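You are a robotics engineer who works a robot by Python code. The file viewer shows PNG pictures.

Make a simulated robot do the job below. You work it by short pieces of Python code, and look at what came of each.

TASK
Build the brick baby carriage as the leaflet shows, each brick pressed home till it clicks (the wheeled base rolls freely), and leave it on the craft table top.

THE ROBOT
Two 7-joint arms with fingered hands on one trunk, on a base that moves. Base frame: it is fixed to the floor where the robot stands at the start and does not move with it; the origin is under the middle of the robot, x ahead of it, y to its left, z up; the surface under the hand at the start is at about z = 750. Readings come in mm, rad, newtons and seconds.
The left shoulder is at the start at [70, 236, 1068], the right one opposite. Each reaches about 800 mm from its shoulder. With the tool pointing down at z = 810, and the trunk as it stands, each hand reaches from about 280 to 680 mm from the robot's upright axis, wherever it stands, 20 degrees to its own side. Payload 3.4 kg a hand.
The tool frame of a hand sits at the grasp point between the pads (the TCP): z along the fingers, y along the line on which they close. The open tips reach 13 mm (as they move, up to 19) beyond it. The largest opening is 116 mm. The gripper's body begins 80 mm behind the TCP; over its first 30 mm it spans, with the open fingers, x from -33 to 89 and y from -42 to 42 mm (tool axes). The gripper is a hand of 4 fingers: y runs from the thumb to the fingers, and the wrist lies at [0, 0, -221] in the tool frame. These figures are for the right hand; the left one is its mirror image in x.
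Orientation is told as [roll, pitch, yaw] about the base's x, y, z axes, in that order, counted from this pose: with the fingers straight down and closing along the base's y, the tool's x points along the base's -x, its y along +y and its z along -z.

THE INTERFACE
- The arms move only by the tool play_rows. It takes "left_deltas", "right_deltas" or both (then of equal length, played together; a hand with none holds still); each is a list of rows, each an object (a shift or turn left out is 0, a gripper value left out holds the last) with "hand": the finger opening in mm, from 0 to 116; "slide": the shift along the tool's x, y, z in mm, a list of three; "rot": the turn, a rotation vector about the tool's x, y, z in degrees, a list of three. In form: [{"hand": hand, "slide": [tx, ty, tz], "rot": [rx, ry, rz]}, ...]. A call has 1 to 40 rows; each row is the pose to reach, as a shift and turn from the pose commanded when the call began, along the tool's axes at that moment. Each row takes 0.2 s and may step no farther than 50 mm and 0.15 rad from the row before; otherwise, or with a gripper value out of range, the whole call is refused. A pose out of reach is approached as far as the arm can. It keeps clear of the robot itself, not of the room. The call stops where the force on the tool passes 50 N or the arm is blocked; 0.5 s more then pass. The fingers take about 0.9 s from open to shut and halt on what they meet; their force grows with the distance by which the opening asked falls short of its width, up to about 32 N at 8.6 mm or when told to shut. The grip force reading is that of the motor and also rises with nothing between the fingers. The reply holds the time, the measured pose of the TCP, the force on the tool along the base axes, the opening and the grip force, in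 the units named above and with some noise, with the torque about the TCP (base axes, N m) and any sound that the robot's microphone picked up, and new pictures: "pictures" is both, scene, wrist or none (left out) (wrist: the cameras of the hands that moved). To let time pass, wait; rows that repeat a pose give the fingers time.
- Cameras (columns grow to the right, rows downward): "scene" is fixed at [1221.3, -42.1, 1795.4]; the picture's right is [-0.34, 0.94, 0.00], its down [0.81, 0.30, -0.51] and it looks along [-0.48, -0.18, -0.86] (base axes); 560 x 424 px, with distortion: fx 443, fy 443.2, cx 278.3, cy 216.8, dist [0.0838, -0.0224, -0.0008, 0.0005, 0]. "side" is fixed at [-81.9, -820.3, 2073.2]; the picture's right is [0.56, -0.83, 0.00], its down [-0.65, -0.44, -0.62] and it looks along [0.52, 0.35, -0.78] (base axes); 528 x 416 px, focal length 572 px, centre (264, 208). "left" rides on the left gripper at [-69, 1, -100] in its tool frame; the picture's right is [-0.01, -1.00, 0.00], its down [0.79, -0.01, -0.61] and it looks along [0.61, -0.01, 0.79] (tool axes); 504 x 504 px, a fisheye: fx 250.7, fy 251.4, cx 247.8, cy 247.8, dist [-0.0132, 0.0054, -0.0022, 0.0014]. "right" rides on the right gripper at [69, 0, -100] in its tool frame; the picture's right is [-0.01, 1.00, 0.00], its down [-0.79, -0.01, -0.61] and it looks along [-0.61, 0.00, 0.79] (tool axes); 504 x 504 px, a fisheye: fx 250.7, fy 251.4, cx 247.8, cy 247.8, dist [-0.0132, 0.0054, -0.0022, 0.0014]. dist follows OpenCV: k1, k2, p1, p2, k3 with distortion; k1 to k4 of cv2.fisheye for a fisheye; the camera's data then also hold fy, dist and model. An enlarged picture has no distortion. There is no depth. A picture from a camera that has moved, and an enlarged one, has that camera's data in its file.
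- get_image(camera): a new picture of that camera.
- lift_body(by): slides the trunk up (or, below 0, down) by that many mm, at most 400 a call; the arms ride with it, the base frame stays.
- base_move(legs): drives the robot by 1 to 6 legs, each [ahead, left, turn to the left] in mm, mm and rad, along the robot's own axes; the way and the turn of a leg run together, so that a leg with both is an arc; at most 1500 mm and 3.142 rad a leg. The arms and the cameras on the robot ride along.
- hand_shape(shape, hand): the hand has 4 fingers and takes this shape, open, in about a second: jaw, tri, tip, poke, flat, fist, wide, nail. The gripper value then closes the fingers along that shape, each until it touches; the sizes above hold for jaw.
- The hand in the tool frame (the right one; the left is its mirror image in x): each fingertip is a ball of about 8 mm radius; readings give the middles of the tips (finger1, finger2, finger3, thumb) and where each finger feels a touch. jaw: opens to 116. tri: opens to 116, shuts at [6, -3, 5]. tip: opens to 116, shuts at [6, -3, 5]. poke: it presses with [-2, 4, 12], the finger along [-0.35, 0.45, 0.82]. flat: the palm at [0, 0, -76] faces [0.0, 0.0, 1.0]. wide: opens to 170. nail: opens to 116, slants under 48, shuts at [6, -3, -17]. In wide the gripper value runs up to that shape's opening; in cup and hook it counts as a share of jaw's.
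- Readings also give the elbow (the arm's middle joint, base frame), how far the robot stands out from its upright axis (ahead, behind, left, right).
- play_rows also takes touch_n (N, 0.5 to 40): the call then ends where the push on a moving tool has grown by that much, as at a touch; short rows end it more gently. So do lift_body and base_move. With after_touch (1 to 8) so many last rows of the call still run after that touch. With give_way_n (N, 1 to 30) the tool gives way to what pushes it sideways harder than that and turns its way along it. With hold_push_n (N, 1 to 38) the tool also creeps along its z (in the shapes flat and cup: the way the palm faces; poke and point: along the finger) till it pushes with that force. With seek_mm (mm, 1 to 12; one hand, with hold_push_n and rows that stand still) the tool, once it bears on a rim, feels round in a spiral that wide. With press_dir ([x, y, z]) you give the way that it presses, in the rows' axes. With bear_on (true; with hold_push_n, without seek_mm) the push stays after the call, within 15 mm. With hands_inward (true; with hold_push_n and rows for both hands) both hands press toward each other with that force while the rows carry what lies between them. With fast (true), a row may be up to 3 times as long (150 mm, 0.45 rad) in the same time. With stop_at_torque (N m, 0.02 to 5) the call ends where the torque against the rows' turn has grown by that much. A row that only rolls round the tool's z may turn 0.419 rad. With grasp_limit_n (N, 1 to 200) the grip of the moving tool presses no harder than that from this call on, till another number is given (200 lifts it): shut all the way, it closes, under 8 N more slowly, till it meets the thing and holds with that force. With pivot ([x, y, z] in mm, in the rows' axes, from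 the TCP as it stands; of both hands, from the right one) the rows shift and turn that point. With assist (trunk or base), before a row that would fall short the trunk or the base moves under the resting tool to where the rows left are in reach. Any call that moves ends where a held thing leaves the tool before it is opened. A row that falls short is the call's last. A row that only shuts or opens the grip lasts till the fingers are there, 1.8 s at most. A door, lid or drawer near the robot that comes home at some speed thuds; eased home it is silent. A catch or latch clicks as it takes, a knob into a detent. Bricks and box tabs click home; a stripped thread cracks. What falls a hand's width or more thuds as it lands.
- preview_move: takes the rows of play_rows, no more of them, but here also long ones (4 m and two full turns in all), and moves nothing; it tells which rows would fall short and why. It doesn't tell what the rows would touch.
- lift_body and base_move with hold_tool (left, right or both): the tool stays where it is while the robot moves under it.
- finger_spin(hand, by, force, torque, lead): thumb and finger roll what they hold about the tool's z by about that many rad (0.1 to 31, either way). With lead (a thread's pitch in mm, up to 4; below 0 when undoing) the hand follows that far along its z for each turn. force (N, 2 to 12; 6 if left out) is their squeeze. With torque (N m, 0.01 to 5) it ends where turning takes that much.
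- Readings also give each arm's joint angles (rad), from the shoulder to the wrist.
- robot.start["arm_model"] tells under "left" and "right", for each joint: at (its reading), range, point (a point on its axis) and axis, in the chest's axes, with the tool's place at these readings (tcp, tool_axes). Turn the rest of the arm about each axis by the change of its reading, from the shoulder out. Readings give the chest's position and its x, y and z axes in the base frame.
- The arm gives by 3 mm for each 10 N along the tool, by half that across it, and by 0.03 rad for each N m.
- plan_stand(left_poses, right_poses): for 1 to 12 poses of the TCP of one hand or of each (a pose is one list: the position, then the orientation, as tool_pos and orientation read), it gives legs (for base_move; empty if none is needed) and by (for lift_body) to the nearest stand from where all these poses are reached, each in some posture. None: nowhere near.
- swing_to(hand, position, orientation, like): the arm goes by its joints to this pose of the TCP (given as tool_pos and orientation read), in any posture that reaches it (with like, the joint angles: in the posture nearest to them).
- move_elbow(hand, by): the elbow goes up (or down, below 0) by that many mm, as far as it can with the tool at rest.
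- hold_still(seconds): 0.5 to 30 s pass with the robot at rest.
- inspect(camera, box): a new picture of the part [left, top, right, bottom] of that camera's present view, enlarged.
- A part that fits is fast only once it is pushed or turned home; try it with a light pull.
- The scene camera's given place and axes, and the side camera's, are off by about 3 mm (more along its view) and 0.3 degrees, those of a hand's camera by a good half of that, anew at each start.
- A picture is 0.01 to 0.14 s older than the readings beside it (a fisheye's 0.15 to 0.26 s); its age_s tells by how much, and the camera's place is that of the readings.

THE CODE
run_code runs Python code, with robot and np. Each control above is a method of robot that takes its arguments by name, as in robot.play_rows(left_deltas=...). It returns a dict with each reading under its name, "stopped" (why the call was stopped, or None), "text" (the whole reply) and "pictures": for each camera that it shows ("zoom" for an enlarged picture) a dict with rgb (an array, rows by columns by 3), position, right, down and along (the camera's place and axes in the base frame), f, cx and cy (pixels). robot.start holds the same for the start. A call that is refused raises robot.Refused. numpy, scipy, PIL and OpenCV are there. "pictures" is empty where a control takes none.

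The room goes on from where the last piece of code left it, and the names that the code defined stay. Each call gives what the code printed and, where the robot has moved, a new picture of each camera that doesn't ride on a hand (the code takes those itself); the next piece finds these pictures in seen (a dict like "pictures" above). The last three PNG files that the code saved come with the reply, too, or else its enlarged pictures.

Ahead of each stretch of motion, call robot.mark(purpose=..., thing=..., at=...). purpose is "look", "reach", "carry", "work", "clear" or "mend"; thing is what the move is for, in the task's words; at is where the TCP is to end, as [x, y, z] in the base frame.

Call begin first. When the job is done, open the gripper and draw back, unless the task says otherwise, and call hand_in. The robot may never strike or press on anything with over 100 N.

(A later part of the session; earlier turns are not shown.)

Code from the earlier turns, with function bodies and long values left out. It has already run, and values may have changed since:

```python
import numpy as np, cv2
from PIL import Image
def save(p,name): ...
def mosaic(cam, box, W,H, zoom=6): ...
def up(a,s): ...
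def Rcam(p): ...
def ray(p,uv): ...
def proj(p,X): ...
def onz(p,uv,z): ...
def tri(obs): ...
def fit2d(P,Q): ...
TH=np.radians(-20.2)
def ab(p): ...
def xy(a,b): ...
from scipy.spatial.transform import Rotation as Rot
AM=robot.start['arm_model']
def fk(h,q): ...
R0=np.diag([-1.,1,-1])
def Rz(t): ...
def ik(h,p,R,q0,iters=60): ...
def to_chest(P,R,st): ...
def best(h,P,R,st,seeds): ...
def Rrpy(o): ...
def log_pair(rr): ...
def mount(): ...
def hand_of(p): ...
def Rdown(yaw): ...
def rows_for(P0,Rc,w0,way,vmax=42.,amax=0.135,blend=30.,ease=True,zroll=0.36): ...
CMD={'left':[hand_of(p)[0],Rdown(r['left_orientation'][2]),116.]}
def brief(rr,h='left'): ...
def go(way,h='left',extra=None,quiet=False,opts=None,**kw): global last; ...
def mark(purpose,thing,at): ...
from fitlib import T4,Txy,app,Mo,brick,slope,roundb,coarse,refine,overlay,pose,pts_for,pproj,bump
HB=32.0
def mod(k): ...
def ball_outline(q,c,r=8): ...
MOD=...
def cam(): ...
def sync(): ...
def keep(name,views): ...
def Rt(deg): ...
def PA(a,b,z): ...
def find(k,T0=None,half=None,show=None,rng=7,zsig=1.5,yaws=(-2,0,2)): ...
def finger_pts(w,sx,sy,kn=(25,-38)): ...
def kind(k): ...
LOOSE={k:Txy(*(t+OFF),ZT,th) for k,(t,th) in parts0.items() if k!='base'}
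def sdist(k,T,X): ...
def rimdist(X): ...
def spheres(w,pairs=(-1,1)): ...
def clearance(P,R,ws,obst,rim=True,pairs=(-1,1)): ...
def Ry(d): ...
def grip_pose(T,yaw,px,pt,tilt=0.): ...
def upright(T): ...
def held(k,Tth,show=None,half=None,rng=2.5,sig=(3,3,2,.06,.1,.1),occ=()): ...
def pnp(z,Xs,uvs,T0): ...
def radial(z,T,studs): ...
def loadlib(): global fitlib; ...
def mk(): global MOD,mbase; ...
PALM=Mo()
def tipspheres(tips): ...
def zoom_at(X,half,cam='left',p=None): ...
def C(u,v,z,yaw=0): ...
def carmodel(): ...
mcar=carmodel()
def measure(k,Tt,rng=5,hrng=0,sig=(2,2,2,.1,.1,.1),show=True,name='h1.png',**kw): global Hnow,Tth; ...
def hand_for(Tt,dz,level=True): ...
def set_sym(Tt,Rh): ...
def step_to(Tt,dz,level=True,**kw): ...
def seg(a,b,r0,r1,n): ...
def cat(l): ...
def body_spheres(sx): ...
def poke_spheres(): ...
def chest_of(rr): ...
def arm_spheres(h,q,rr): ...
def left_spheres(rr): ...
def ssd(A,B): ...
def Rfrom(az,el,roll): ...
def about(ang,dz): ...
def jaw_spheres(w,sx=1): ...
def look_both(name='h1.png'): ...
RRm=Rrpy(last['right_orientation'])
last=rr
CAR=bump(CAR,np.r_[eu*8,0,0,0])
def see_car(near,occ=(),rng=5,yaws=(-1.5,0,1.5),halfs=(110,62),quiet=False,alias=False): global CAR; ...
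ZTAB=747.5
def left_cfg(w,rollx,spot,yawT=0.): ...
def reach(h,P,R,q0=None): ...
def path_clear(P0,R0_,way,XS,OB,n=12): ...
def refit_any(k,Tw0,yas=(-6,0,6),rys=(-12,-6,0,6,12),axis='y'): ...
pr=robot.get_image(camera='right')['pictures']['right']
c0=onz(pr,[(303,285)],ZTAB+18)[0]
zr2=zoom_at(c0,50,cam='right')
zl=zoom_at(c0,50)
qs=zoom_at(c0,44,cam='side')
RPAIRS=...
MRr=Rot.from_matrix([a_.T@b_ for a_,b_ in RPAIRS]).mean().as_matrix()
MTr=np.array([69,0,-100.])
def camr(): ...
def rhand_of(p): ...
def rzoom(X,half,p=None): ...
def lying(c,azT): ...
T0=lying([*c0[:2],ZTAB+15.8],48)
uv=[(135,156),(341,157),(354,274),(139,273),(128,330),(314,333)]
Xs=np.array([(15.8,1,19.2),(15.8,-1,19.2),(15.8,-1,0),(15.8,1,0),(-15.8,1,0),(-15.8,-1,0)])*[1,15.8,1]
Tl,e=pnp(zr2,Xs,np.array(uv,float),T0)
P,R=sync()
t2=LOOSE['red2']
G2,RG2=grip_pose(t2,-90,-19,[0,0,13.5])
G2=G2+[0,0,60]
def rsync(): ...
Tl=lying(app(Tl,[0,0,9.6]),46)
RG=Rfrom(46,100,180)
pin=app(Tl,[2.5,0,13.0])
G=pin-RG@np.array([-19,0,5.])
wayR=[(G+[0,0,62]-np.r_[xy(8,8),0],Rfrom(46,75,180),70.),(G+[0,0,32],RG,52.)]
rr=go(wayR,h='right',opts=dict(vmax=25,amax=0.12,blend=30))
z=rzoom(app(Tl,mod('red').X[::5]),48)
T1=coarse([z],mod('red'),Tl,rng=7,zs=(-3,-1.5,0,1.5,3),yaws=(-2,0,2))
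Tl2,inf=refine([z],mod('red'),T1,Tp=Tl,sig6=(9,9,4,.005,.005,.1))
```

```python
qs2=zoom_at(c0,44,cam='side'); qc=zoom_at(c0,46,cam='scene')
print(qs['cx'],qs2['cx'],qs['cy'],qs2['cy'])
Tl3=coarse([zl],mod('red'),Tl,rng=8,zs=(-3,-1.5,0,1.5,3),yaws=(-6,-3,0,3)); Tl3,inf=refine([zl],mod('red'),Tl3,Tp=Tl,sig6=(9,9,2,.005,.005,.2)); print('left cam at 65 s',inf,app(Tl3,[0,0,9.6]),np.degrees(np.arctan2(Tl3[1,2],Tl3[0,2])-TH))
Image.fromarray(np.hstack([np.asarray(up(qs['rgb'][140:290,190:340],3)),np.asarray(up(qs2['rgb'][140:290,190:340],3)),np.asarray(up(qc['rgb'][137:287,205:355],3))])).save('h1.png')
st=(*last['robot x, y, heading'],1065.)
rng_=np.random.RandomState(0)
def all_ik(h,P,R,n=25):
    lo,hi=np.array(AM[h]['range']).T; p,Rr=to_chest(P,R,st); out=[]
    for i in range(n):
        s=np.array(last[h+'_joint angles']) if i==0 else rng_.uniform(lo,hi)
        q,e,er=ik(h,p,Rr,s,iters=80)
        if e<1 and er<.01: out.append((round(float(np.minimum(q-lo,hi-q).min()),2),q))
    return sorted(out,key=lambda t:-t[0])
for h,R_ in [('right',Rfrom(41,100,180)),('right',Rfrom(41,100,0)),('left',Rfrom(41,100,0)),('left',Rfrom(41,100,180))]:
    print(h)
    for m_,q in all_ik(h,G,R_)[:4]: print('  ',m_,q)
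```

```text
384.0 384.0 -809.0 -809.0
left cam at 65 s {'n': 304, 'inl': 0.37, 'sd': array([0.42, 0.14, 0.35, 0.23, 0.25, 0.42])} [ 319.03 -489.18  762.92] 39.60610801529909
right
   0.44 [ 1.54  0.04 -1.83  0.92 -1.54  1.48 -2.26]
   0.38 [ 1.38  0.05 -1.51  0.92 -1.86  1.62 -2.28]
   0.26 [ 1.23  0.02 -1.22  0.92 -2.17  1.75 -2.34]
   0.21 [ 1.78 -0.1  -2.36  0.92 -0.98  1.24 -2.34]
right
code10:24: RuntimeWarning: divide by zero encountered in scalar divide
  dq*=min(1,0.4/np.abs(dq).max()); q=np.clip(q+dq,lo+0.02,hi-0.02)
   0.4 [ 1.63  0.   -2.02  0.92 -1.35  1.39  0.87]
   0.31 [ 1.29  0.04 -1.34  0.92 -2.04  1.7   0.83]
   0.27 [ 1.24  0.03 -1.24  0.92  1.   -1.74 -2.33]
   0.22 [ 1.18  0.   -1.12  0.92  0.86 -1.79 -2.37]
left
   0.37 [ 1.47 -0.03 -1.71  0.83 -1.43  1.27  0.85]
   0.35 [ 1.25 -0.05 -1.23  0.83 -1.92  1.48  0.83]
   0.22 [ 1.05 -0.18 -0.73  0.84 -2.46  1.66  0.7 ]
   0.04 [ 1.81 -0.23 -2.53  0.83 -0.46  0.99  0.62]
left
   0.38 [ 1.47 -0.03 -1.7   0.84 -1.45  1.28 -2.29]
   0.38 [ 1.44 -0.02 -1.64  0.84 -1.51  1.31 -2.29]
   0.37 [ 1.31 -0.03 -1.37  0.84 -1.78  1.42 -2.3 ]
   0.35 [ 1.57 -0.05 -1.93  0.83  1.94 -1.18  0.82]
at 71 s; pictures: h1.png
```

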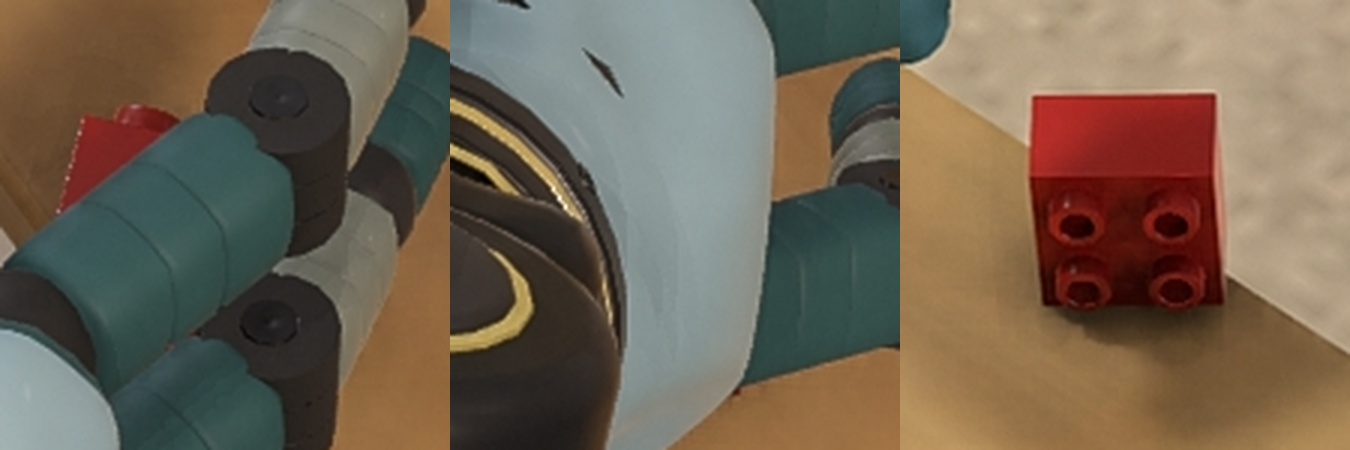

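```python
Ss=np.array(mod('red').studs); obs=np.array([(738-504,163),(779-504,222),(722-504,300),(686-504,236)],float)
bestp=None
import itertools
for perm in itertools.permutations(range(4)):
    T_,e=pnp(zl,Ss[list(perm)],obs,Tl)
    d_=np.linalg.norm(T_[:3,3]-Tl[:3,3])+20*Rot.from_matrix(T_[:3,:3]@Tl[:3,:3].T).magnitude()+e
    if bestp is None or d_<bestp[0]: bestp=(d_,T_,e)
zl_=dict(zl); zl_.pop('_sph'); zl_.pop('_palm')
T_,inf=refine([zl_],mod('red'),bestp[1],sig6=(9,9,9,.1,.1,.1),ks=(2,1.5,1,.7,.5,.5)); print('left cam at 65 s',inf['inl'],app(T_,[0,0,9.6]),np.degrees(np.arctan2(T_[1,2],T_[0,2])-TH),T_[:3,0])
qc.pop('_sph'); qc.pop('_palm')
def scene_fit(q,T0):
    T_=coarse([q],mod('red'),T0,rng=9,yaws=(-4,0,4)); T_,inf=refine([q],mod('red'),T_,Tp=T0,sig6=(9,9,.01,.001,.001,.3)); print('scene',inf['inl'],app(T_,[0,0,9.6]),np.degrees(np.arctan2(T_[1,2],T_[0,2])-TH)); return T_
Tsc=scene_fit(qc,Tl2)
Tl=lying(app(Tl2,[0,0,9.6]),41)
RGl=Rfrom(41,100,0); pin=app(Tl,[2.5,0,13.0]); Gl=pin-RGl@np.array([19,0,5.])
Tth=np.linalg.inv(T4(Gl,RGl))@Tl
Tt=min([C(32,32,0,a_) for a_ in (0,90,180,270)],key=lambda T:Rot.from_matrix((CAR@T@np.linalg.inv(Tth))[:3,:3]@Rfrom(10,10,0).T).magnitude())
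Gp,Rp=hand_for(Tt,0); print(ab(Gp),Gp[2])
P,R=sync()
wayL=[(PA(600,-130,890),Rt(-10),54.),(Gl+[0,0,75]+np.r_[xy(10,15),0],RGl,52.),(Gl+[0,0,32],RGl,52.)]
way2=[(Gl,RGl,None),(Gl+[0,0,25]+np.r_[xy(45,30),0],RGl,None),(Gp+[0,0,45]-np.r_[xy(15,45),0],Rp,None),(Gp,Rp,None)]
rows=rows_for(*CMD['left'],wayL+way2,opts=None) if False else rows_for(*CMD['left'],wayL+way2,vmax=60,amax=0.2)
print(len(rows),robot.preview_move(left_deltas=rows)['text'].split('\n')[0])
for m_,q in all_ik('left',Gp,Rp)[:4]: print('  ',m_,q)
```

```text
left cam at 65 s 0.9 [ 319.25 -489.82  763.09] 47.374706502293854 [0.02 0.14 0.99]
scene 0.86 [ 321.81 -488.91  763.77] 41.033747118718345
[ 597.32 -188.64] 812.083625378703
22 left hand would fall short: row 16, 17, 18, 19, 20, 21, 22 (row 16: the arm would meet the other arm; short by 12.0 mm and 0.192 rad; another posture of the arm reaches the last pose; with assist the robot looks for a place from which the rows are in reach)
   0.12 [ 0.44 -0.22 -0.79  1.25  1.88  1.89 -0.09]
   0.03 [ 1.6  -0.24 -2.39  1.25 -2.04  1.98  1.  ]
   0.03 [ 0.52 -0.15 -0.9   1.25  2.03  1.97 -0.05]
   0.02 [ 0.3  -0.38 -0.56  1.25  1.58  1.7  -0.12]
at 71 s; pictures: scene, side
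```

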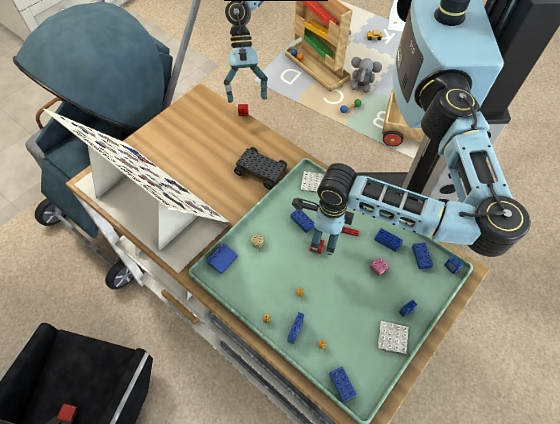

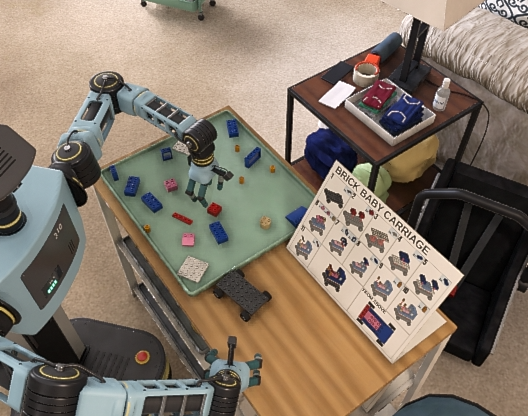

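```python
RG=Rfrom(41,100,180); pin=app(Tl,[2.5,0,12.7]); G=pin-RG@np.array([-19,0,5.])
TthR=np.linalg.inv(T4(G,RG))@Tl
Tt=min([C(32,32,0,a_) for a_ in (0,90,180,270)],key=lambda T:Rot.from_matrix((CAR@T@np.linalg.inv(TthR))[:3,:3]@Rfrom(10,10,180).T).magnitude())
Hp=CAR@Tt@np.linalg.inv(TthR); Gp,Rp=Hp[:3,3],Hp[:3,:3]
def track(h,q,poses,n=14):
    lo,hi=np.array(AM[h]['range']).T; worst=0; mm=9; q=np.array(q,float)
    for (P0,R0_),(P1,R1) in zip(poses[:-1],poses[1:]):
        rv=Rot.from_matrix(R0_.T@R1).as_rotvec()
        for s in np.arange(1,n+1)/n:
            p,Rr=to_chest(P0+(P1-P0)*s,R0_@Rot.from_rotvec(rv*s).as_matrix(),st); q,e,er=ik(h,p,Rr,q,iters=25); worst=max(worst,e+300*er); mm=min(mm,np.minimum(q-lo,hi-q).min())
    return round(worst,1),round(mm,2),q
poses=[(G,RG),(G+[0,0,25]+np.r_[xy(45,30),0],RG),(Gp+[0,0,45]-np.r_[xy(15,45),0],Rp),(Gp,Rp)]
for q0 in ([1.54,0.04,-1.83,0.92,-1.54,1.48,-2.26],[1.54,0.04,-1.83,0.92,1.6,-1.48,0.88],[1.3,0.04,-1.34,0.92,1.1,-1.7,0.85]):
    print(track('right',q0,poses))
for m_,q in all_ik('right',Gp,Rp)[:6]: print('  ',m_,q)
```

```text
(np.float64(0.2), np.float64(0.21), array([ 0.71,  0.4 , -1.21,  1.62, -2.48,  0.17, -1.44]))
(np.float64(0.2), np.float64(0.21), array([ 0.71,  0.4 , -1.21,  1.62,  0.66, -0.17,  1.71]))
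(np.float64(0.2), np.float64(0.21), array([ 0.49,  0.29, -0.93,  1.62,  1.01, -0.33,  1.12]))
   0.82 [ 0.75  0.42 -1.26  1.62  0.47 -0.14  1.94]
   0.77 [ 0.63  0.37 -1.11  1.62  0.85 -0.22  1.44]
   0.72 [ 0.54  0.32 -0.99  1.62  0.97 -0.29  1.21]
   0.72 [ 1.23  0.43 -1.84  1.62  2.14  0.32  0.71]
   0.68 [ 0.82  0.43 -1.34  1.62  0.15 -0.13  2.32]
   0.52 [ 0.65  0.38 -1.14  1.62 -2.34  0.2  -1.63]
at 71 s; pictures: none, as the robot has not moved
```

```python
def rpy(R): return [float(v) for v in Rot.from_matrix(R@R0.T).as_euler('xyz')]
hov=G+[0,0,58]
q0=np.array(last['right_joint angles']); q1=np.array([1.6,0.04,-1.85,0.95,-1.5,1.5,-2.26]); c,Rc=chest_of(last)
q1=ik('right',*to_chest(hov,RG,st),q1)[0]; lows=[]
for s in np.linspace(0,1,21):
    p_,R_,_,_=fk('right',q0+(q1-q0)*s); X=(jaw_spheres(85)[0][0]@R_.T+p_)@Rc.T+c; lows.append((X[:,2]-jaw_spheres(85)[0][1]).min())
print(q1,'lowest',round(min(lows)))
if min(lows)>790:
    mark('mend','red 2x2 brick',hov)
    rr=robot.swing_to(hand='right',position=[float(v) for v in hov],orientation=rpy(RG),like=[float(v) for v in q1]); last=rr; brief(rr,'right'); print(rr['right_joint angles'])
    CMD['right'][2]=85.; P,R=rsync()
    z=rzoom(app(Tl,mod('red').X[::5]),44)
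    T1=coarse([z],mod('red'),Tl,rng=7,zs=(-3,-1.5,0,1.5,3),yaws=(-2,0,2)); Tl2,inf=refine([z],mod('red'),T1,Tp=Tl,sig6=(9,9,4,.005,.005,.1))
    print(inf,'centre',app(Tl2,[0,0,9.6]),'az',np.degrees(np.arctan2(Tl2[1,2],Tl2[0,2])-TH))
    qc2=zoom_at(c0,46,cam='scene'); qc2.pop('_sph'); qc2.pop('_palm'); scene_fit(qc2,Tsc)
    rows=rows_for(*CMD['right'],[(a_,b_,None) for a_,b_ in poses]); print(len(rows),robot.preview_move(right_deltas=rows)['text'].split('\n')[0])
    Image.fromarray(np.hstack([overlay(z,[(mod('red'),Tl2)],s=1),camr()['rgb']])).save('h1.png')
```

```text
[ 1.66  0.08 -1.82  0.99 -1.47  1.55 -2.25] lowest 781
at 71 s; pictures: none, as the robot has not moved
```

```python
def swing_low(q0,q1):
    lows=[]; XS=jaw_spheres(85)[0]; ctr_=app(Tl,[0,0,9.6]); dm=[]
    for s in np.linspace(0,1,41):
        p_,R_,_,_=fk('right',q0+(q1-q0)*s); X=(XS[0]@R_.T+p_)@Rc.T+c; lows.append((X[:,2]-XS[1]).min()); dm.append((np.linalg.norm(X-ctr_,axis=1)-XS[1]).min()-24)
    return round(min(lows)),round(min(dm))
for up_ in (85,110,140):
    hov=G+[0,0,up_]; q1=ik('right',*to_chest(hov,RG,st),q1)[0]; lo_,dm=swing_low(q0,q1); print(up_,lo_,dm)
    if lo_>792 and dm>12: break
if lo_>792 and dm>12:
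    mark('mend','red 2x2 brick',hov)
    rr=robot.swing_to(hand='right',position=[float(v) for v in hov],orientation=rpy(RG),like=[float(v) for v in q1]); last=rr; brief(rr,'right'); print(rr['right_joint angles'])
    CMD['right'][2]=85.; P,R=rsync()
    z=rzoom(app(Tl,mod('red').X[::5]),44)
    T1=coarse([z],mod('red'),Tl,rng=7,zs=(-3,-1.5,0,1.5,3),yaws=(-2,0,2)); Tl2,inf=refine([z],mod('red'),T1,Tp=Tl,sig6=(9,9,4,.005,.005,.1))
    print(inf,'centre',app(Tl2,[0,0,9.6]),'az',np.degrees(np.arctan2(Tl2[1,2],Tl2[0,2])-TH))
    qc2=zoom_at(c0,46,cam='scene'); qc2.pop('_sph'); qc2.pop('_palm'); scene_fit(qc2,Tsc)
    rows=rows_for(*CMD['right'],[(a_,b_,None) for a_,b_ in poses]); print(len(rows),robot.preview_move(right_deltas=rows)['text'].split('\n')[0])
    Image.fromarray(np.hstack([overlay(z,[(mod('red'),Tl2)],s=1),camr()['rgb']])).save('h1.png')
```

```text
85 788 4
110 794 11
140 799 18
stopped=None | clock=75.1 | tool_pos=[339.6, -480.0, 907.5] | orientation=[-0.005, -0.172, -2.779] | force=[0.0, -0.5, -0.4] | wrist_torque=[0.02, -0.01, 0.01] | gripper_width=85.0 | grasp_force=0.2 | fingertips=[[19.4, 49.6, 5.1], [-19.5, 50.4, 4.4], [-18.7, -49.7, 5.5], [20.0, -49.5, 5.2]]
[1.798, 0.091, -1.744, 1.002, -1.407, 1.698, -2.264]
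{'n': 277, 'inl': 0.93, 'sd': array([0.2 , 0.11, 0.51, 0.19, 0.18, 0.24])} centre [ 315.3  -489.68  763.73] az 42.26005042215229
scene 0.84 [ 321.82 -488.92  763.77] 41.0560586104372
19 every row is in reach
at 75 s; pictures: scene, side, h1.png
```

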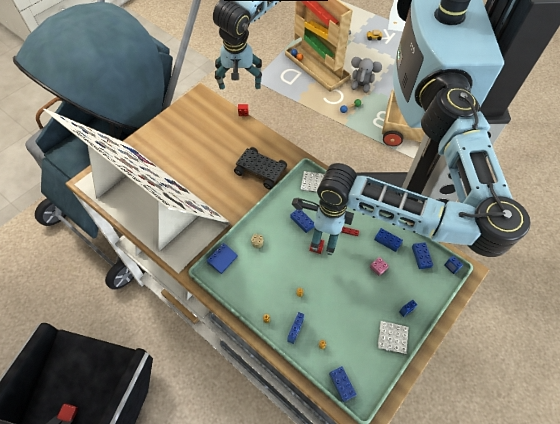

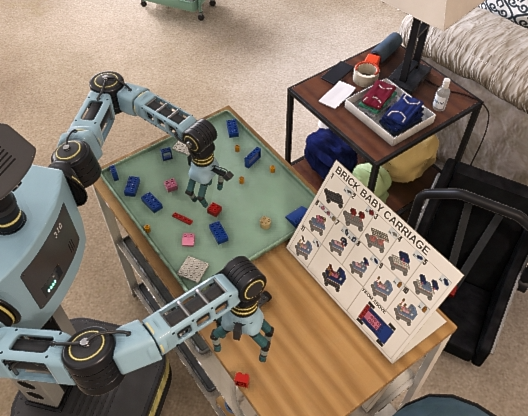

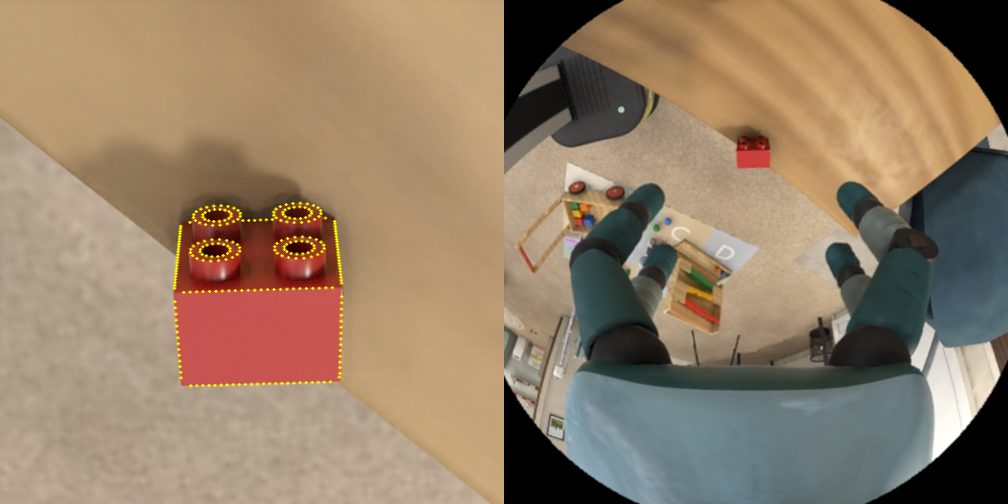

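```python
def see_lying():
    global Tl
    z=rzoom(app(Tl,mod('red').X[::5]),50)
    T1=coarse([z],mod('red'),Tl,rng=6,zs=(-3,-1.5,0,1.5,3),yaws=(-2,0,2)); T2,inf=refine([z],mod('red'),T1,Tp=Tl,sig6=(9,9,4,.005,.005,.1))
    az=np.degrees(np.arctan2(T2[1,2],T2[0,2])-TH); print(inf,'centre',app(T2,[0,0,9.6]),'az',az); Tl=lying(app(T2,[0,0,9.6]),az); return z,az
Tl=lying(app(Tl2,[0,0,9.6]),42)
RG=Rfrom(42,100,180); G=app(Tl,[2.5,0,12.7])-RG@np.array([-19,0,5.])
mark('mend','red 2x2 brick',G)
rr=go([(G+[0,0,30],RG,56.)],h='right',opts=dict(vmax=30))
z,az=see_lying(); P,R=rsync()
RG=Rfrom(az,100,180); G=app(Tl,[2.5,0,12.7])-RG@np.array([-19,0,5.]); print('correction',G+[0,0,30]-P)
if np.abs(G+[0,0,30]-P).max()<6:
    rr=go([(G+[0,0,14],RG,52.),(G,RG,46.)],h='right',opts=dict(vmax=10,blend=6),touch_n=5)
    z,az=see_lying(); P,R=rhand_of(z); print('pinch point in tool',R.T@(app(Tl,[2.5,0,12.7])-P))
Image.fromarray(np.hstack([overlay(z,[(mod('red'),Tl)],s=1),camr()['rgb']])).save('h1.png')
```

```text
stopped=None | clock=76.6 | tool_pos=[338.7, -481.4, 799.2] | orientation=[0.005, -0.178, -2.759] | force=[0.1, -0.9, -0.5] | wrist_torque=[0.02, 0.01, -0.01] | gripper_width=56.6 | grasp_force=0.1 | fingertips=[[19.1, 36.3, 5.8], [-19.2, 35.9, 4.4], [-19.6, -36.5, 5.1], [19.1, -35.8, 4.5]]
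   >> right joints allow a turn about the tool's z of: [5.236, -0.698]
{'n': 278, 'inl': 0.95, 'sd': array([0.16, 0.1 , 0.23, 0.18, 0.17, 0.26])} centre [ 318.17 -488.37  761.61] az 41.05262207159515
correction [ 0.16  1.69 -2.73]
stopped=stopped in row 5 (right hand): the force on the tool changed by as much as was asked; the commanded pose now lies on the row's line, as far along as the tool got | clock=78.8 | tool_pos=[338.5, -479.5, 767.4] | orientation=[0.001, -0.18, -2.775] | force=[1.2, -0.3, 0.4] | wrist_torque=[0.0, 0.0, -0.01] | gripper_width=47.0 | grasp_force=0.0 | fingertips=[[20.2, 31.7, 4.0], [-18.4, 31.3, 3.6], [-19.2, -31.2, 5.2], [18.4, -30.5, 4.1]]
   >> right joints allow a turn about the tool's z of: [5.236, -0.698] / stopped in row 5 (right hand): the force on the tool changed by as much as was asked; the commanded pose now lies on the row's line, as far along as the tool got
{'n': 282, 'inl': 0.96, 'sd': array([0.15, 0.1 , 0.15, 0.17, 0.17, 0.27])} centre [ 317.79 -486.91  765.17] az 41.145044128575925
pinch point in tool [-18.98   0.51   4.41]
at 79 s; pictures: scene, side, h1.png
```

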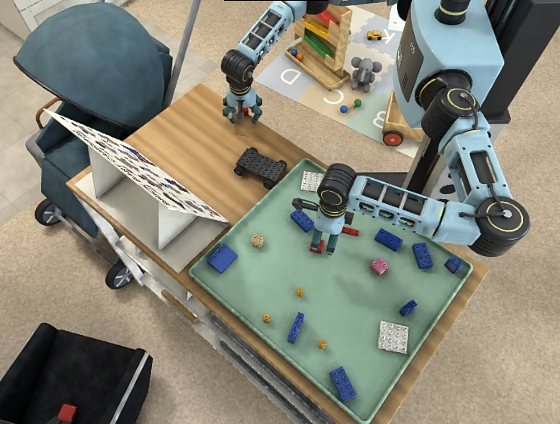

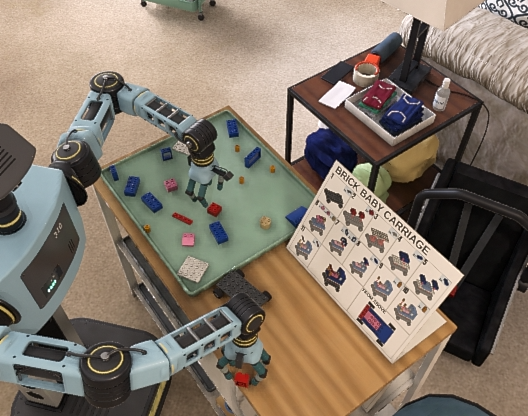

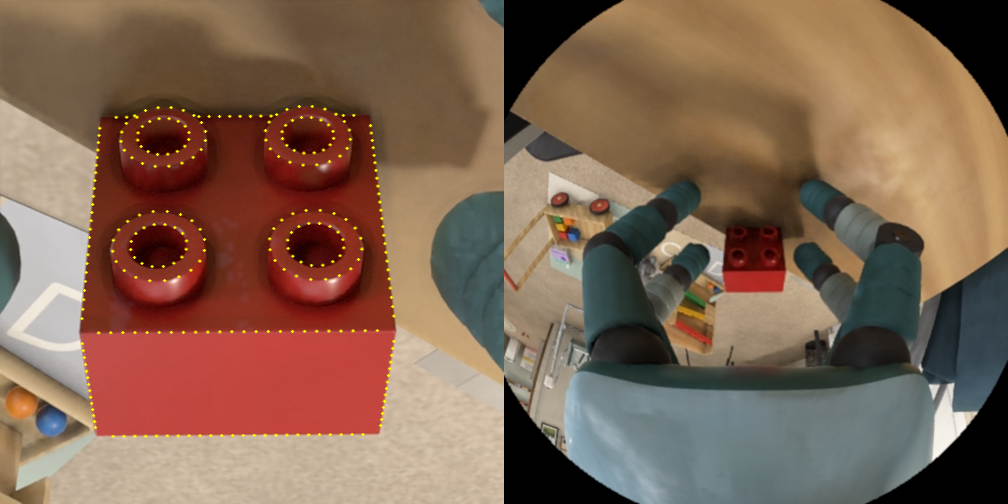

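```python
P,R=rsync(); CMD['right'][2]=47.
G=P+[0,0,1.5]
rr=go([(G,R,42.)],h='right',extra=[dict(hand=36.),dict(hand=22.)],grasp_limit_n=12)
def rheld(Tg,rng=0,sig=(3,3,3,.1,.1,.1)):
    p=camr(); H=T4(*rhand_of(p)); T0=H@Tg; m=mod('red'); z=rzoom(app(T0,m.X[::5]),48,p=p)
    T1=coarse([z],m,T0,rng=rng,step=.5,yaws=(-3,0,3),zs=(-1.5,0,1.5)) if rng else T0
    T2,inf=refine([z],m,T1,Tp=T0,sig6=sig,ks=(2,1.5,1.2,.9,.7,.5,.5,.4)); Tn=np.linalg.inv(H)@T2
    print('change in part axes',pose(np.linalg.inv(Tg)@Tn),'inl',inf['inl'],'tips in part',app(np.linalg.inv(Tn),np.array(last['right_fingertips'])[1:3]).ravel()); return Tn,T2,z,H
TthR=np.linalg.inv(T4(G,R))@Tl
TthR,Tw,z,Hr=rheld(TthR,rng=3)
Image.fromarray(np.hstack([overlay(z,[(mod('red'),Tw)],s=1),rzoom(Tw[:3,3],110)['rgb']])).save('h1.png')
```

```text
stopped=None | clock=81.0 | tool_pos=[336.2, -480.1, 769.1] | orientation=[0.004, -0.18, -2.775] | force=[0.7, -1.5, 1.9] | wrist_torque=[-0.03, 0.05, 0.01] | gripper_width=23.0 | grasp_force=0.2 | fingertips=[[18.9, 19.3, 4.6], [-18.5, 21.6, 6.8], [-19.4, -21.5, 4.9], [17.7, -19.0, 4.3]]
   >> left_mean force: [0.08, -0.1, 0.13] / right_mean force: [-0.16, -0.13, 0.33] / right_touch: [-, [-19.0, 15.7, 6.0], [-19.4, -16.1, 5.6], -] / right joints allow a turn about the tool's z of: [5.236, -0.698]
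change in part axes [-0.43 -0.81  0.28  0.08  0.25  0.  ] inl 0.99 tips in part [  1.98  21.92  12.49   3.94 -21.18  11.93]
at 81 s; pictures: scene, side, h1.png
```

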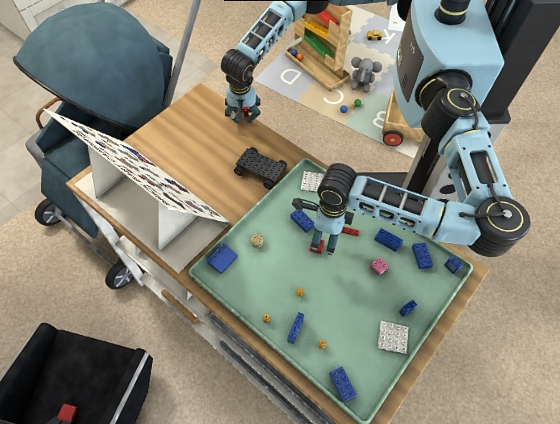

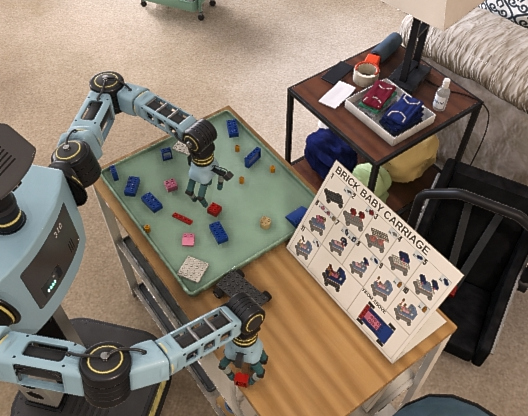

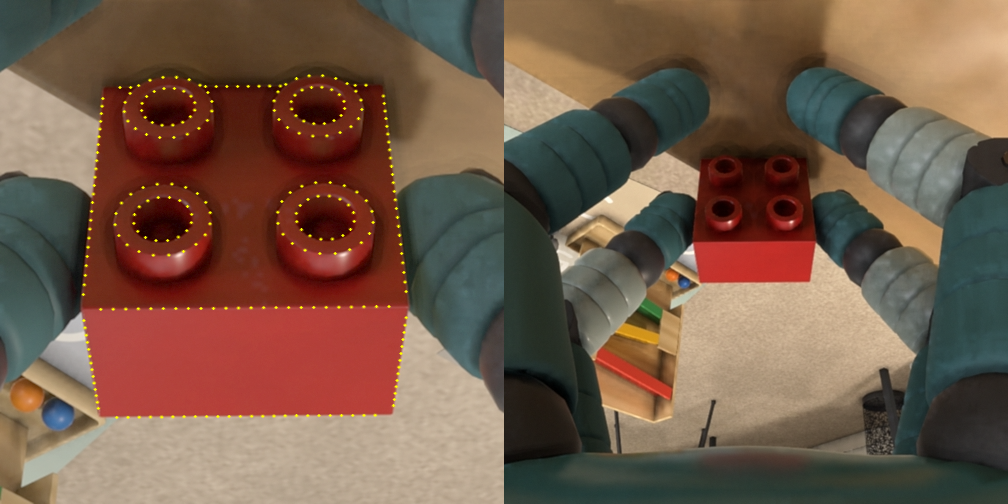

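```python
rr=robot.play_rows(right_deltas=[dict(hand=12.)]); last=rr; brief(rr,'right'); CMD['right'][2]=12.
TthR,Tw,z,Hr=rheld(TthR)
Image.fromarray(np.hstack([overlay(z,[(mod('red'),Tw)],s=1),rzoom(Tw[:3,3],110)['rgb']])).save('h1.png')
```

```text
stopped=None | clock=86.2 | tool_pos=[336.1, -480.0, 768.6] | orientation=[0.004, -0.18, -2.775] | force=[0.7, 0.1, 0.9] | wrist_torque=[-0.01, -0.01, -0.03] | gripper_width=17.9 | grasp_force=12.0 | fingertips=[[19.3, 3.2, -0.5], [-19.3, 20.7, 4.7], [-18.4, -20.9, 5.4], [18.9, -9.3, 1.2]]
   >> left_mean force: [0.09, 0.12, -0.04] / right_mean force: [-0.05, -0.05, 0.24] / right_touch: [-, [-18.4, 15.4, 6.2], [-19.0, -16.1, 4.2], -] / right joints allow a turn about the tool's z of: [5.236, -0.698]
change in part axes [ 0.27 -0.95  0.07 -0.04  0.1   0.18] inl 0.99 tips in part [  3.97  21.94  12.04   2.92 -19.65  12.75]
at 87 s; pictures: scene, side, h1.png
```

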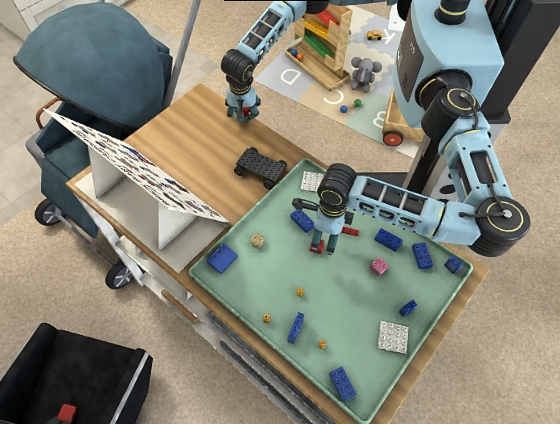

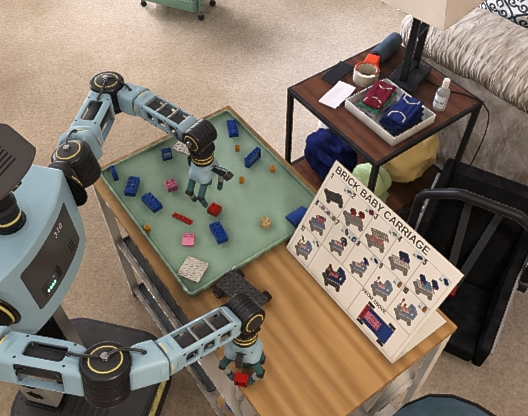

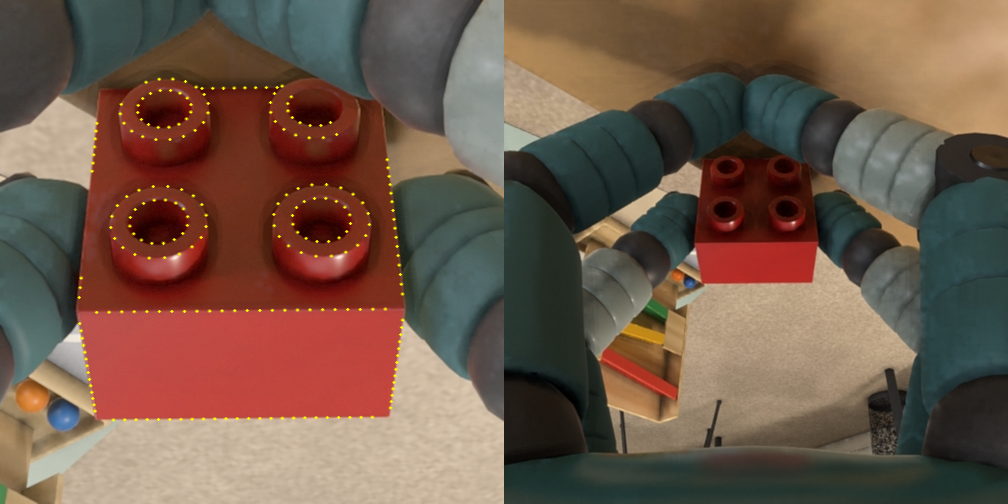

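```python
P,R=rsync()
Hp=CAR@Tt@np.linalg.inv(TthR); Gp,Rp=Hp[:3,3]+np.array([2,2,2.]),Hp[:3,:3]
wayR=[(P+[0,0,8],R,None),(P+[0,0,25]+np.r_[xy(50,15),0],R,None),(Gp+[0,0,45]-np.r_[xy(15,45),0],Rp,None),(Gp+[0,0,20],Rp,None)]
t=robot.preview_move(right_deltas=rows_for(*CMD['right'],wayR,vmax=25,amax=.12,blend=12))['text'].split('\n')[0]; print(t)
if t.startswith('every'):
    mark('carry','red 2x2 brick',Gp)
    rr=go(wayR,h='right',opts=dict(vmax=25,amax=.12,blend=12)); print(rr['right_joint angles'])
    def rmeasure(rng=6,hr=0,alias=False):
        global TthR,Hr,CARr
        TthR,Tw,zh,Hr=rheld(TthR,rng=hr); p=camr()
        vs=[rzoom(app(CARr@Tt,[[0,0,4]]),h_,p=p) for h_ in (120,65)]; occ=[(mod('red'),Tw)]; out=[]
        for sh in ((-16,0,16) if alias else (0,)):
            T0=bump(upright(CARr),np.r_[CARr[:3,0]*sh,0,0,0])
            T1=coarse(vs[:1],mcar,T0,rng=rng,yaws=(-1.5,0,1.5),zs=(-3,-1.5,0,1.5,3),occ=occ); out.append(refine(vs,mcar,T1,Tp=T0,sig6=(50,50,5,.01,.01,1),occ=occ))
        CARr,inf=max(out,key=lambda o:o[1]['inl']); print('car',pose(CARr),[o[1]['inl'] for o in out],inf)
        E=np.linalg.inv(CARr@Tt)@Tw; print('ERR',pose(E))
        Image.fromarray(np.hstack([overlay(vs[0],[(mcar,CARr),(mod('red'),Tw)],s=1),overlay(zh,[(mod('red'),Tw),(mcar,CARr)],s=1)])).save('h1.png'); return E
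    HB0=9.6; mbase=brick(8,4,HB,z0=HB-HB0); MOD['base']=mbase; mcar=carmodel()
    CARr=bump(CAR,np.r_[2,2,2,0,0,0]); E=rmeasure(hr=2,alias=True)
```

```text
every row is in reach
stopped=None | clock=94.3 | tool_pos=[496.0, -383.3, 833.6] | orientation=[0.015, 1.383, 2.98] | force=[0.3, -0.9, -0.2] | wrist_torque=[0.02, 0.02, 0.0] | gripper_width=17.9 | grasp_force=11.9 | fingertips=[[19.3, 3.2, -0.5], [-19.3, 20.7, 4.7], [-18.4, -20.9, 5.4], [18.9, -9.3, 1.2]]
   >> right_touch: [-, [-19.1, 14.4, 4.8], [-19.1, -15.6, 5.2], -] / right joints allow a turn about the tool's z of: [2.618, -2.094]
[0.707, 0.405, -1.162, 1.703, -2.58, 0.265, -1.335]
change in part axes [ 0.09  0.06  0.19 -0.02 -0.09 -0.11] inl 0.99 tips in part [  3.86  21.89  11.84   2.89 -19.71  12.54]
car [ 506.66 -370.96  748.44   -0.18    0.1    80.96] [0.91, 0.91, 0.79] {'n': 374, 'inl': 0.91, 'sd': array([0.31, 0.29, 0.25, 0.37, 0.42, 0.21])}
ERR [  3.26 -19.68  20.36   0.05  -0.35  -0.92]
at 94 s; pictures: scene, side, h1.png
```

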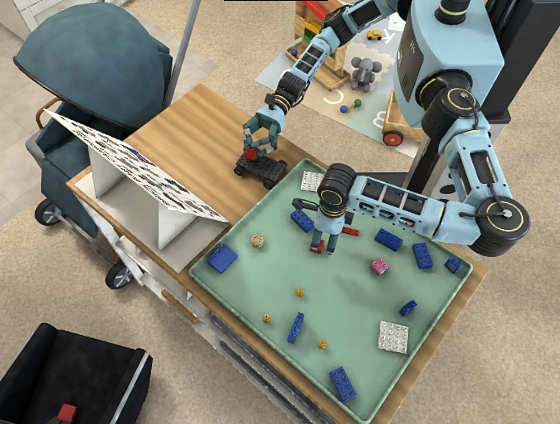

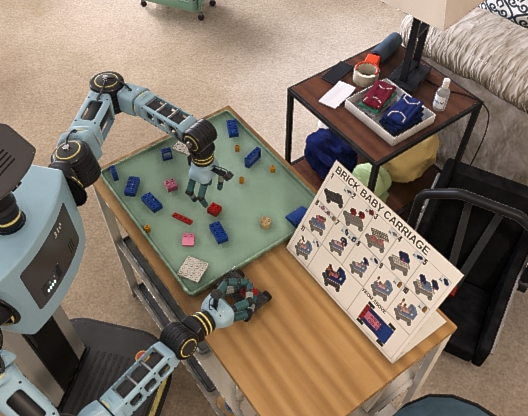

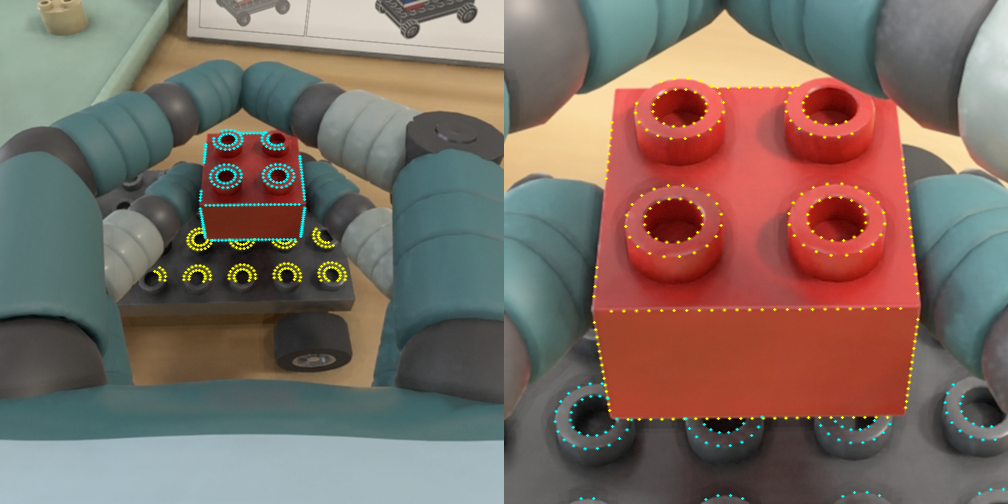

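```python
PALM=Mo(); PALM.hull([(x,y,z_) for x in (-33,33) for y in (-44,44) for z_ in (-125,-79)])
CARr=bump(CARr,np.r_[CARr[:3,0]*16,0,0,0]); E=rmeasure(rng=3,alias=True)
```

```text
change in part axes [ 0.01 -0.    0.01 -0.01 -0.   -0.  ] inl 0.99 tips in part [  3.86  21.89  11.84   2.89 -19.71  12.53]
car [ 509.27 -354.91  748.23   -0.08   -0.17   81.15] [0.85, 0.89, 0.79] {'n': 778, 'inl': 0.89, 'sd': array([0.17, 0.23, 0.27, 0.3 , 0.24, 0.15])}
ERR [ 3.51 -3.68 20.67  0.31 -0.24 -1.12]
at 94 s; pictures: h1.png
```

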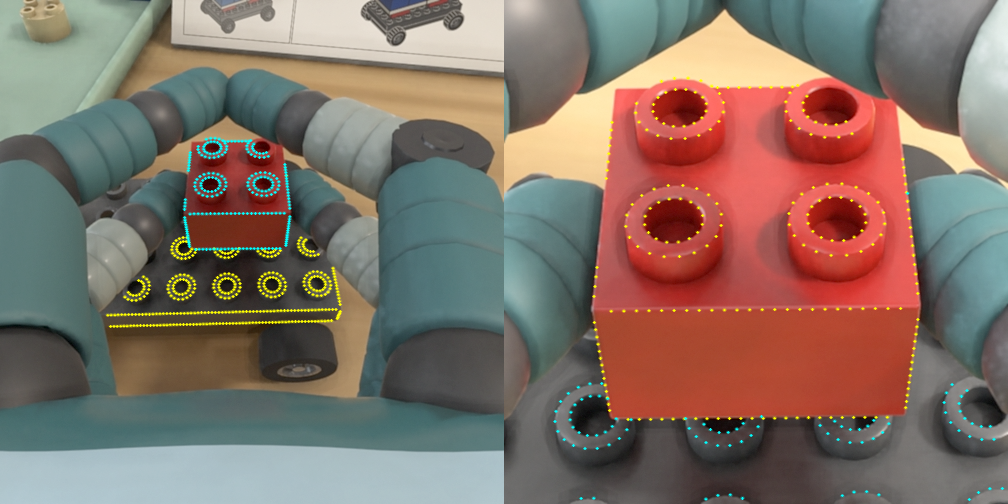

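```python
def rfor(dz):
    W=CARr@Tt@Txy(0,0,dz); Wn=Hr@TthR; dy=np.radians(pose(np.linalg.inv(Wn)@W)[5]); R=Rz(dy)@Hr[:3,:3]; return W[:3,3]-R@TthR[:3,3],R
CMD['right'][0]=Hr[:3,3].copy(); CMD['right'][1]=Hr[:3,:3].copy()
rr=go([(*rfor(7.5),None)],h='right',opts=dict(vmax=7),quiet=True)
E=rmeasure(rng=3)
if np.abs(E[:2,3]).max()<1.6:
    CMD['right'][0]=Hr[:3,3].copy(); CMD['right'][1]=Hr[:3,:3].copy()
    mark('work','red 2x2 brick',rfor(0)[0])
    rr=go([(*rfor(5.5),None),(*rfor(-5),None)],h='right',opts=dict(vmax=1.3,blend=0,ease=False),touch_n=14)
    E=rmeasure(rng=3,hr=2)
```

```text
change in part axes [ 0.13  0.01  0.13  0.06 -0.04  0.01] inl 1.0 tips in part [  3.74  21.89  11.69   2.77 -19.71  12.43]
car [ 509.2  -356.41  747.81   -0.01   -0.2    81.14] [0.87] {'n': 672, 'inl': 0.87, 'sd': array([0.16, 0.24, 0.23, 0.3 , 0.16, 0.15])}
ERR [-0.13 -2.13 10.    0.32 -0.18 -0.05]
at 95 s; pictures: scene, side, h1.png
```

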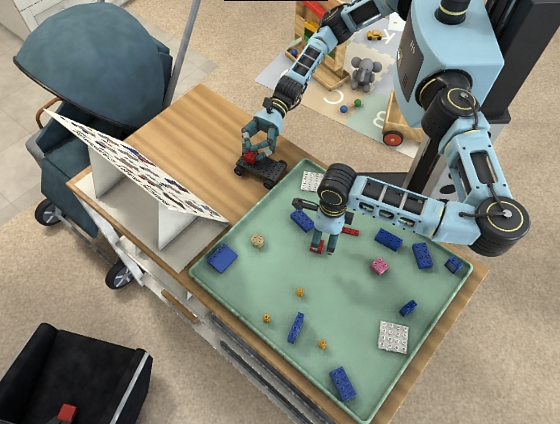

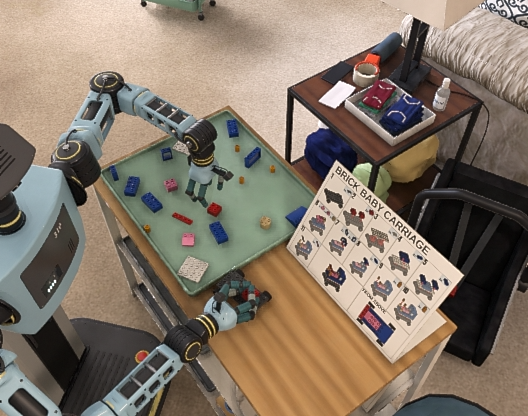

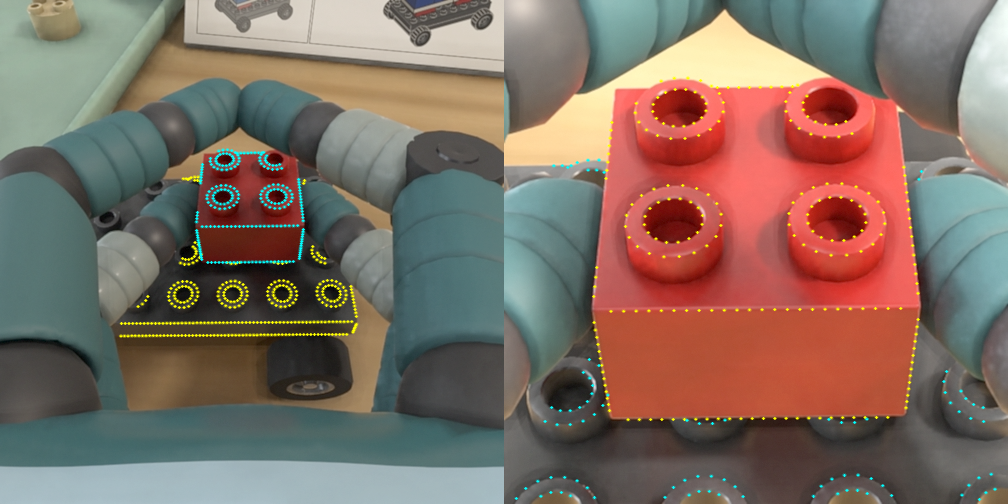

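```python
rr=robot.hold_still(seconds=0.5); last=rr
E=rmeasure(rng=3); print(camr()['age_s'],rr['clock'])
```

```text
change in part axes [ 0.06  0.1   0.07  0.22  0.01 -0.08] inl 0.99 tips in part [  3.65  21.84  11.54   2.74 -19.76  12.44]
car [ 508.74 -355.57  749.52    0.03   -0.13   81.05] [0.88] {'n': 658, 'inl': 0.88, 'sd': array([0.15, 0.21, 0.22, 0.28, 0.17, 0.13])}
ERR [-0.76 -1.34  8.34  0.47 -0.18 -0.03]
0.241 95.7
at 96 s; pictures: scene, side, h1.png
```

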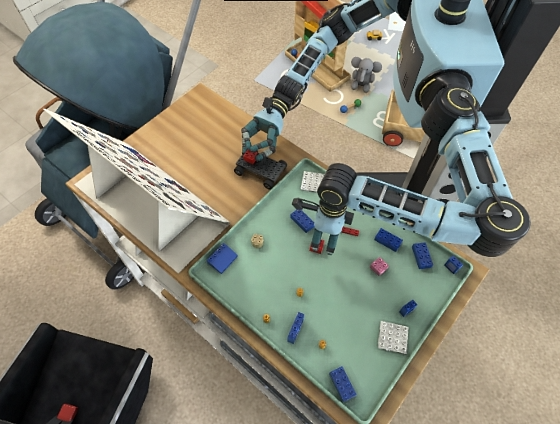

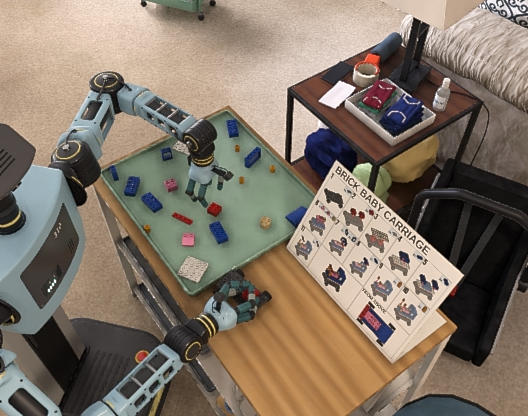

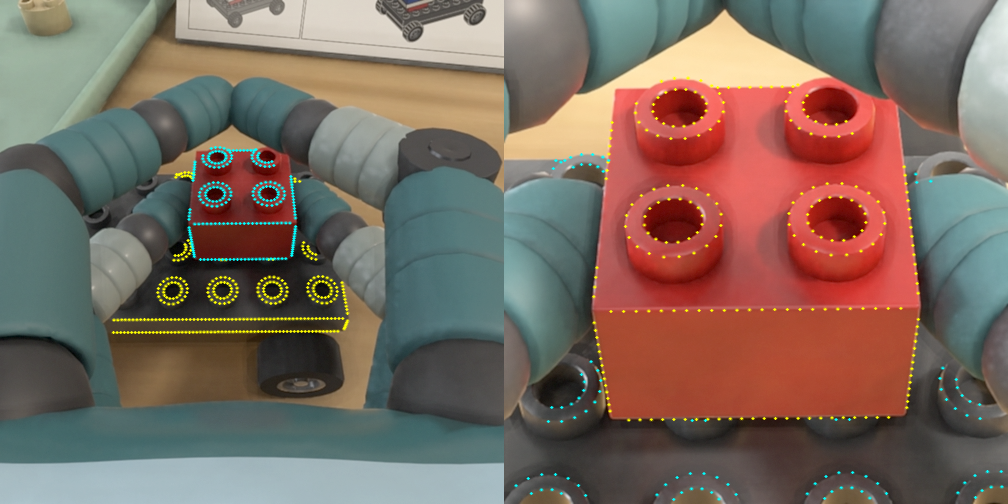

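```python
CMD['right'][0]=Hr[:3,3].copy(); CMD['right'][1]=Hr[:3,:3].copy()
mark('work','red 2x2 brick',rfor(0)[0])
rr=go([(*rfor(6.8),None),(*rfor(-5),None)],h='right',opts=dict(vmax=1.2,blend=0,ease=False),touch_n=14)
E=rmeasure(rng=3,hr=2)
```

```text
stopped=None | clock=98.3 | tool_pos=[499.0, -386.4, 812.6] | orientation=[0.015, 1.391, 2.999] | force=[-2.0, -0.1, 11.1] | wrist_torque=[0.04, 0.0, -0.01] | gripper_width=17.8 | grasp_force=12.1 | fingertips=[[19.3, 3.2, -0.5], [-18.9, 19.5, 4.2], [-18.4, -20.9, 5.4], [18.9, -9.3, 1.2]]
   >> right_touch: [-, [-18.3, 16.0, 4.6], [-19.4, -16.8, 4.9], -] / right joints allow a turn about the tool's z of: [3.142, -1.92]
change in part axes [-0.18 -0.13  1.11 -0.29  1.87 -0.28] inl 0.96 tips in part [  3.79  20.73  11.15   2.64 -19.67  11.32]
car [ 508.1  -353.58  749.25    0.04   -0.4    80.94] [0.88] {'n': 495, 'inl': 0.88, 'sd': array([0.19, 0.26, 0.25, 0.33, 0.21, 0.17])}
ERR [-0.2   0.15  0.71  0.47  2.04 -0.1 ]
at 100 s; pictures: scene, side, h1.png
```

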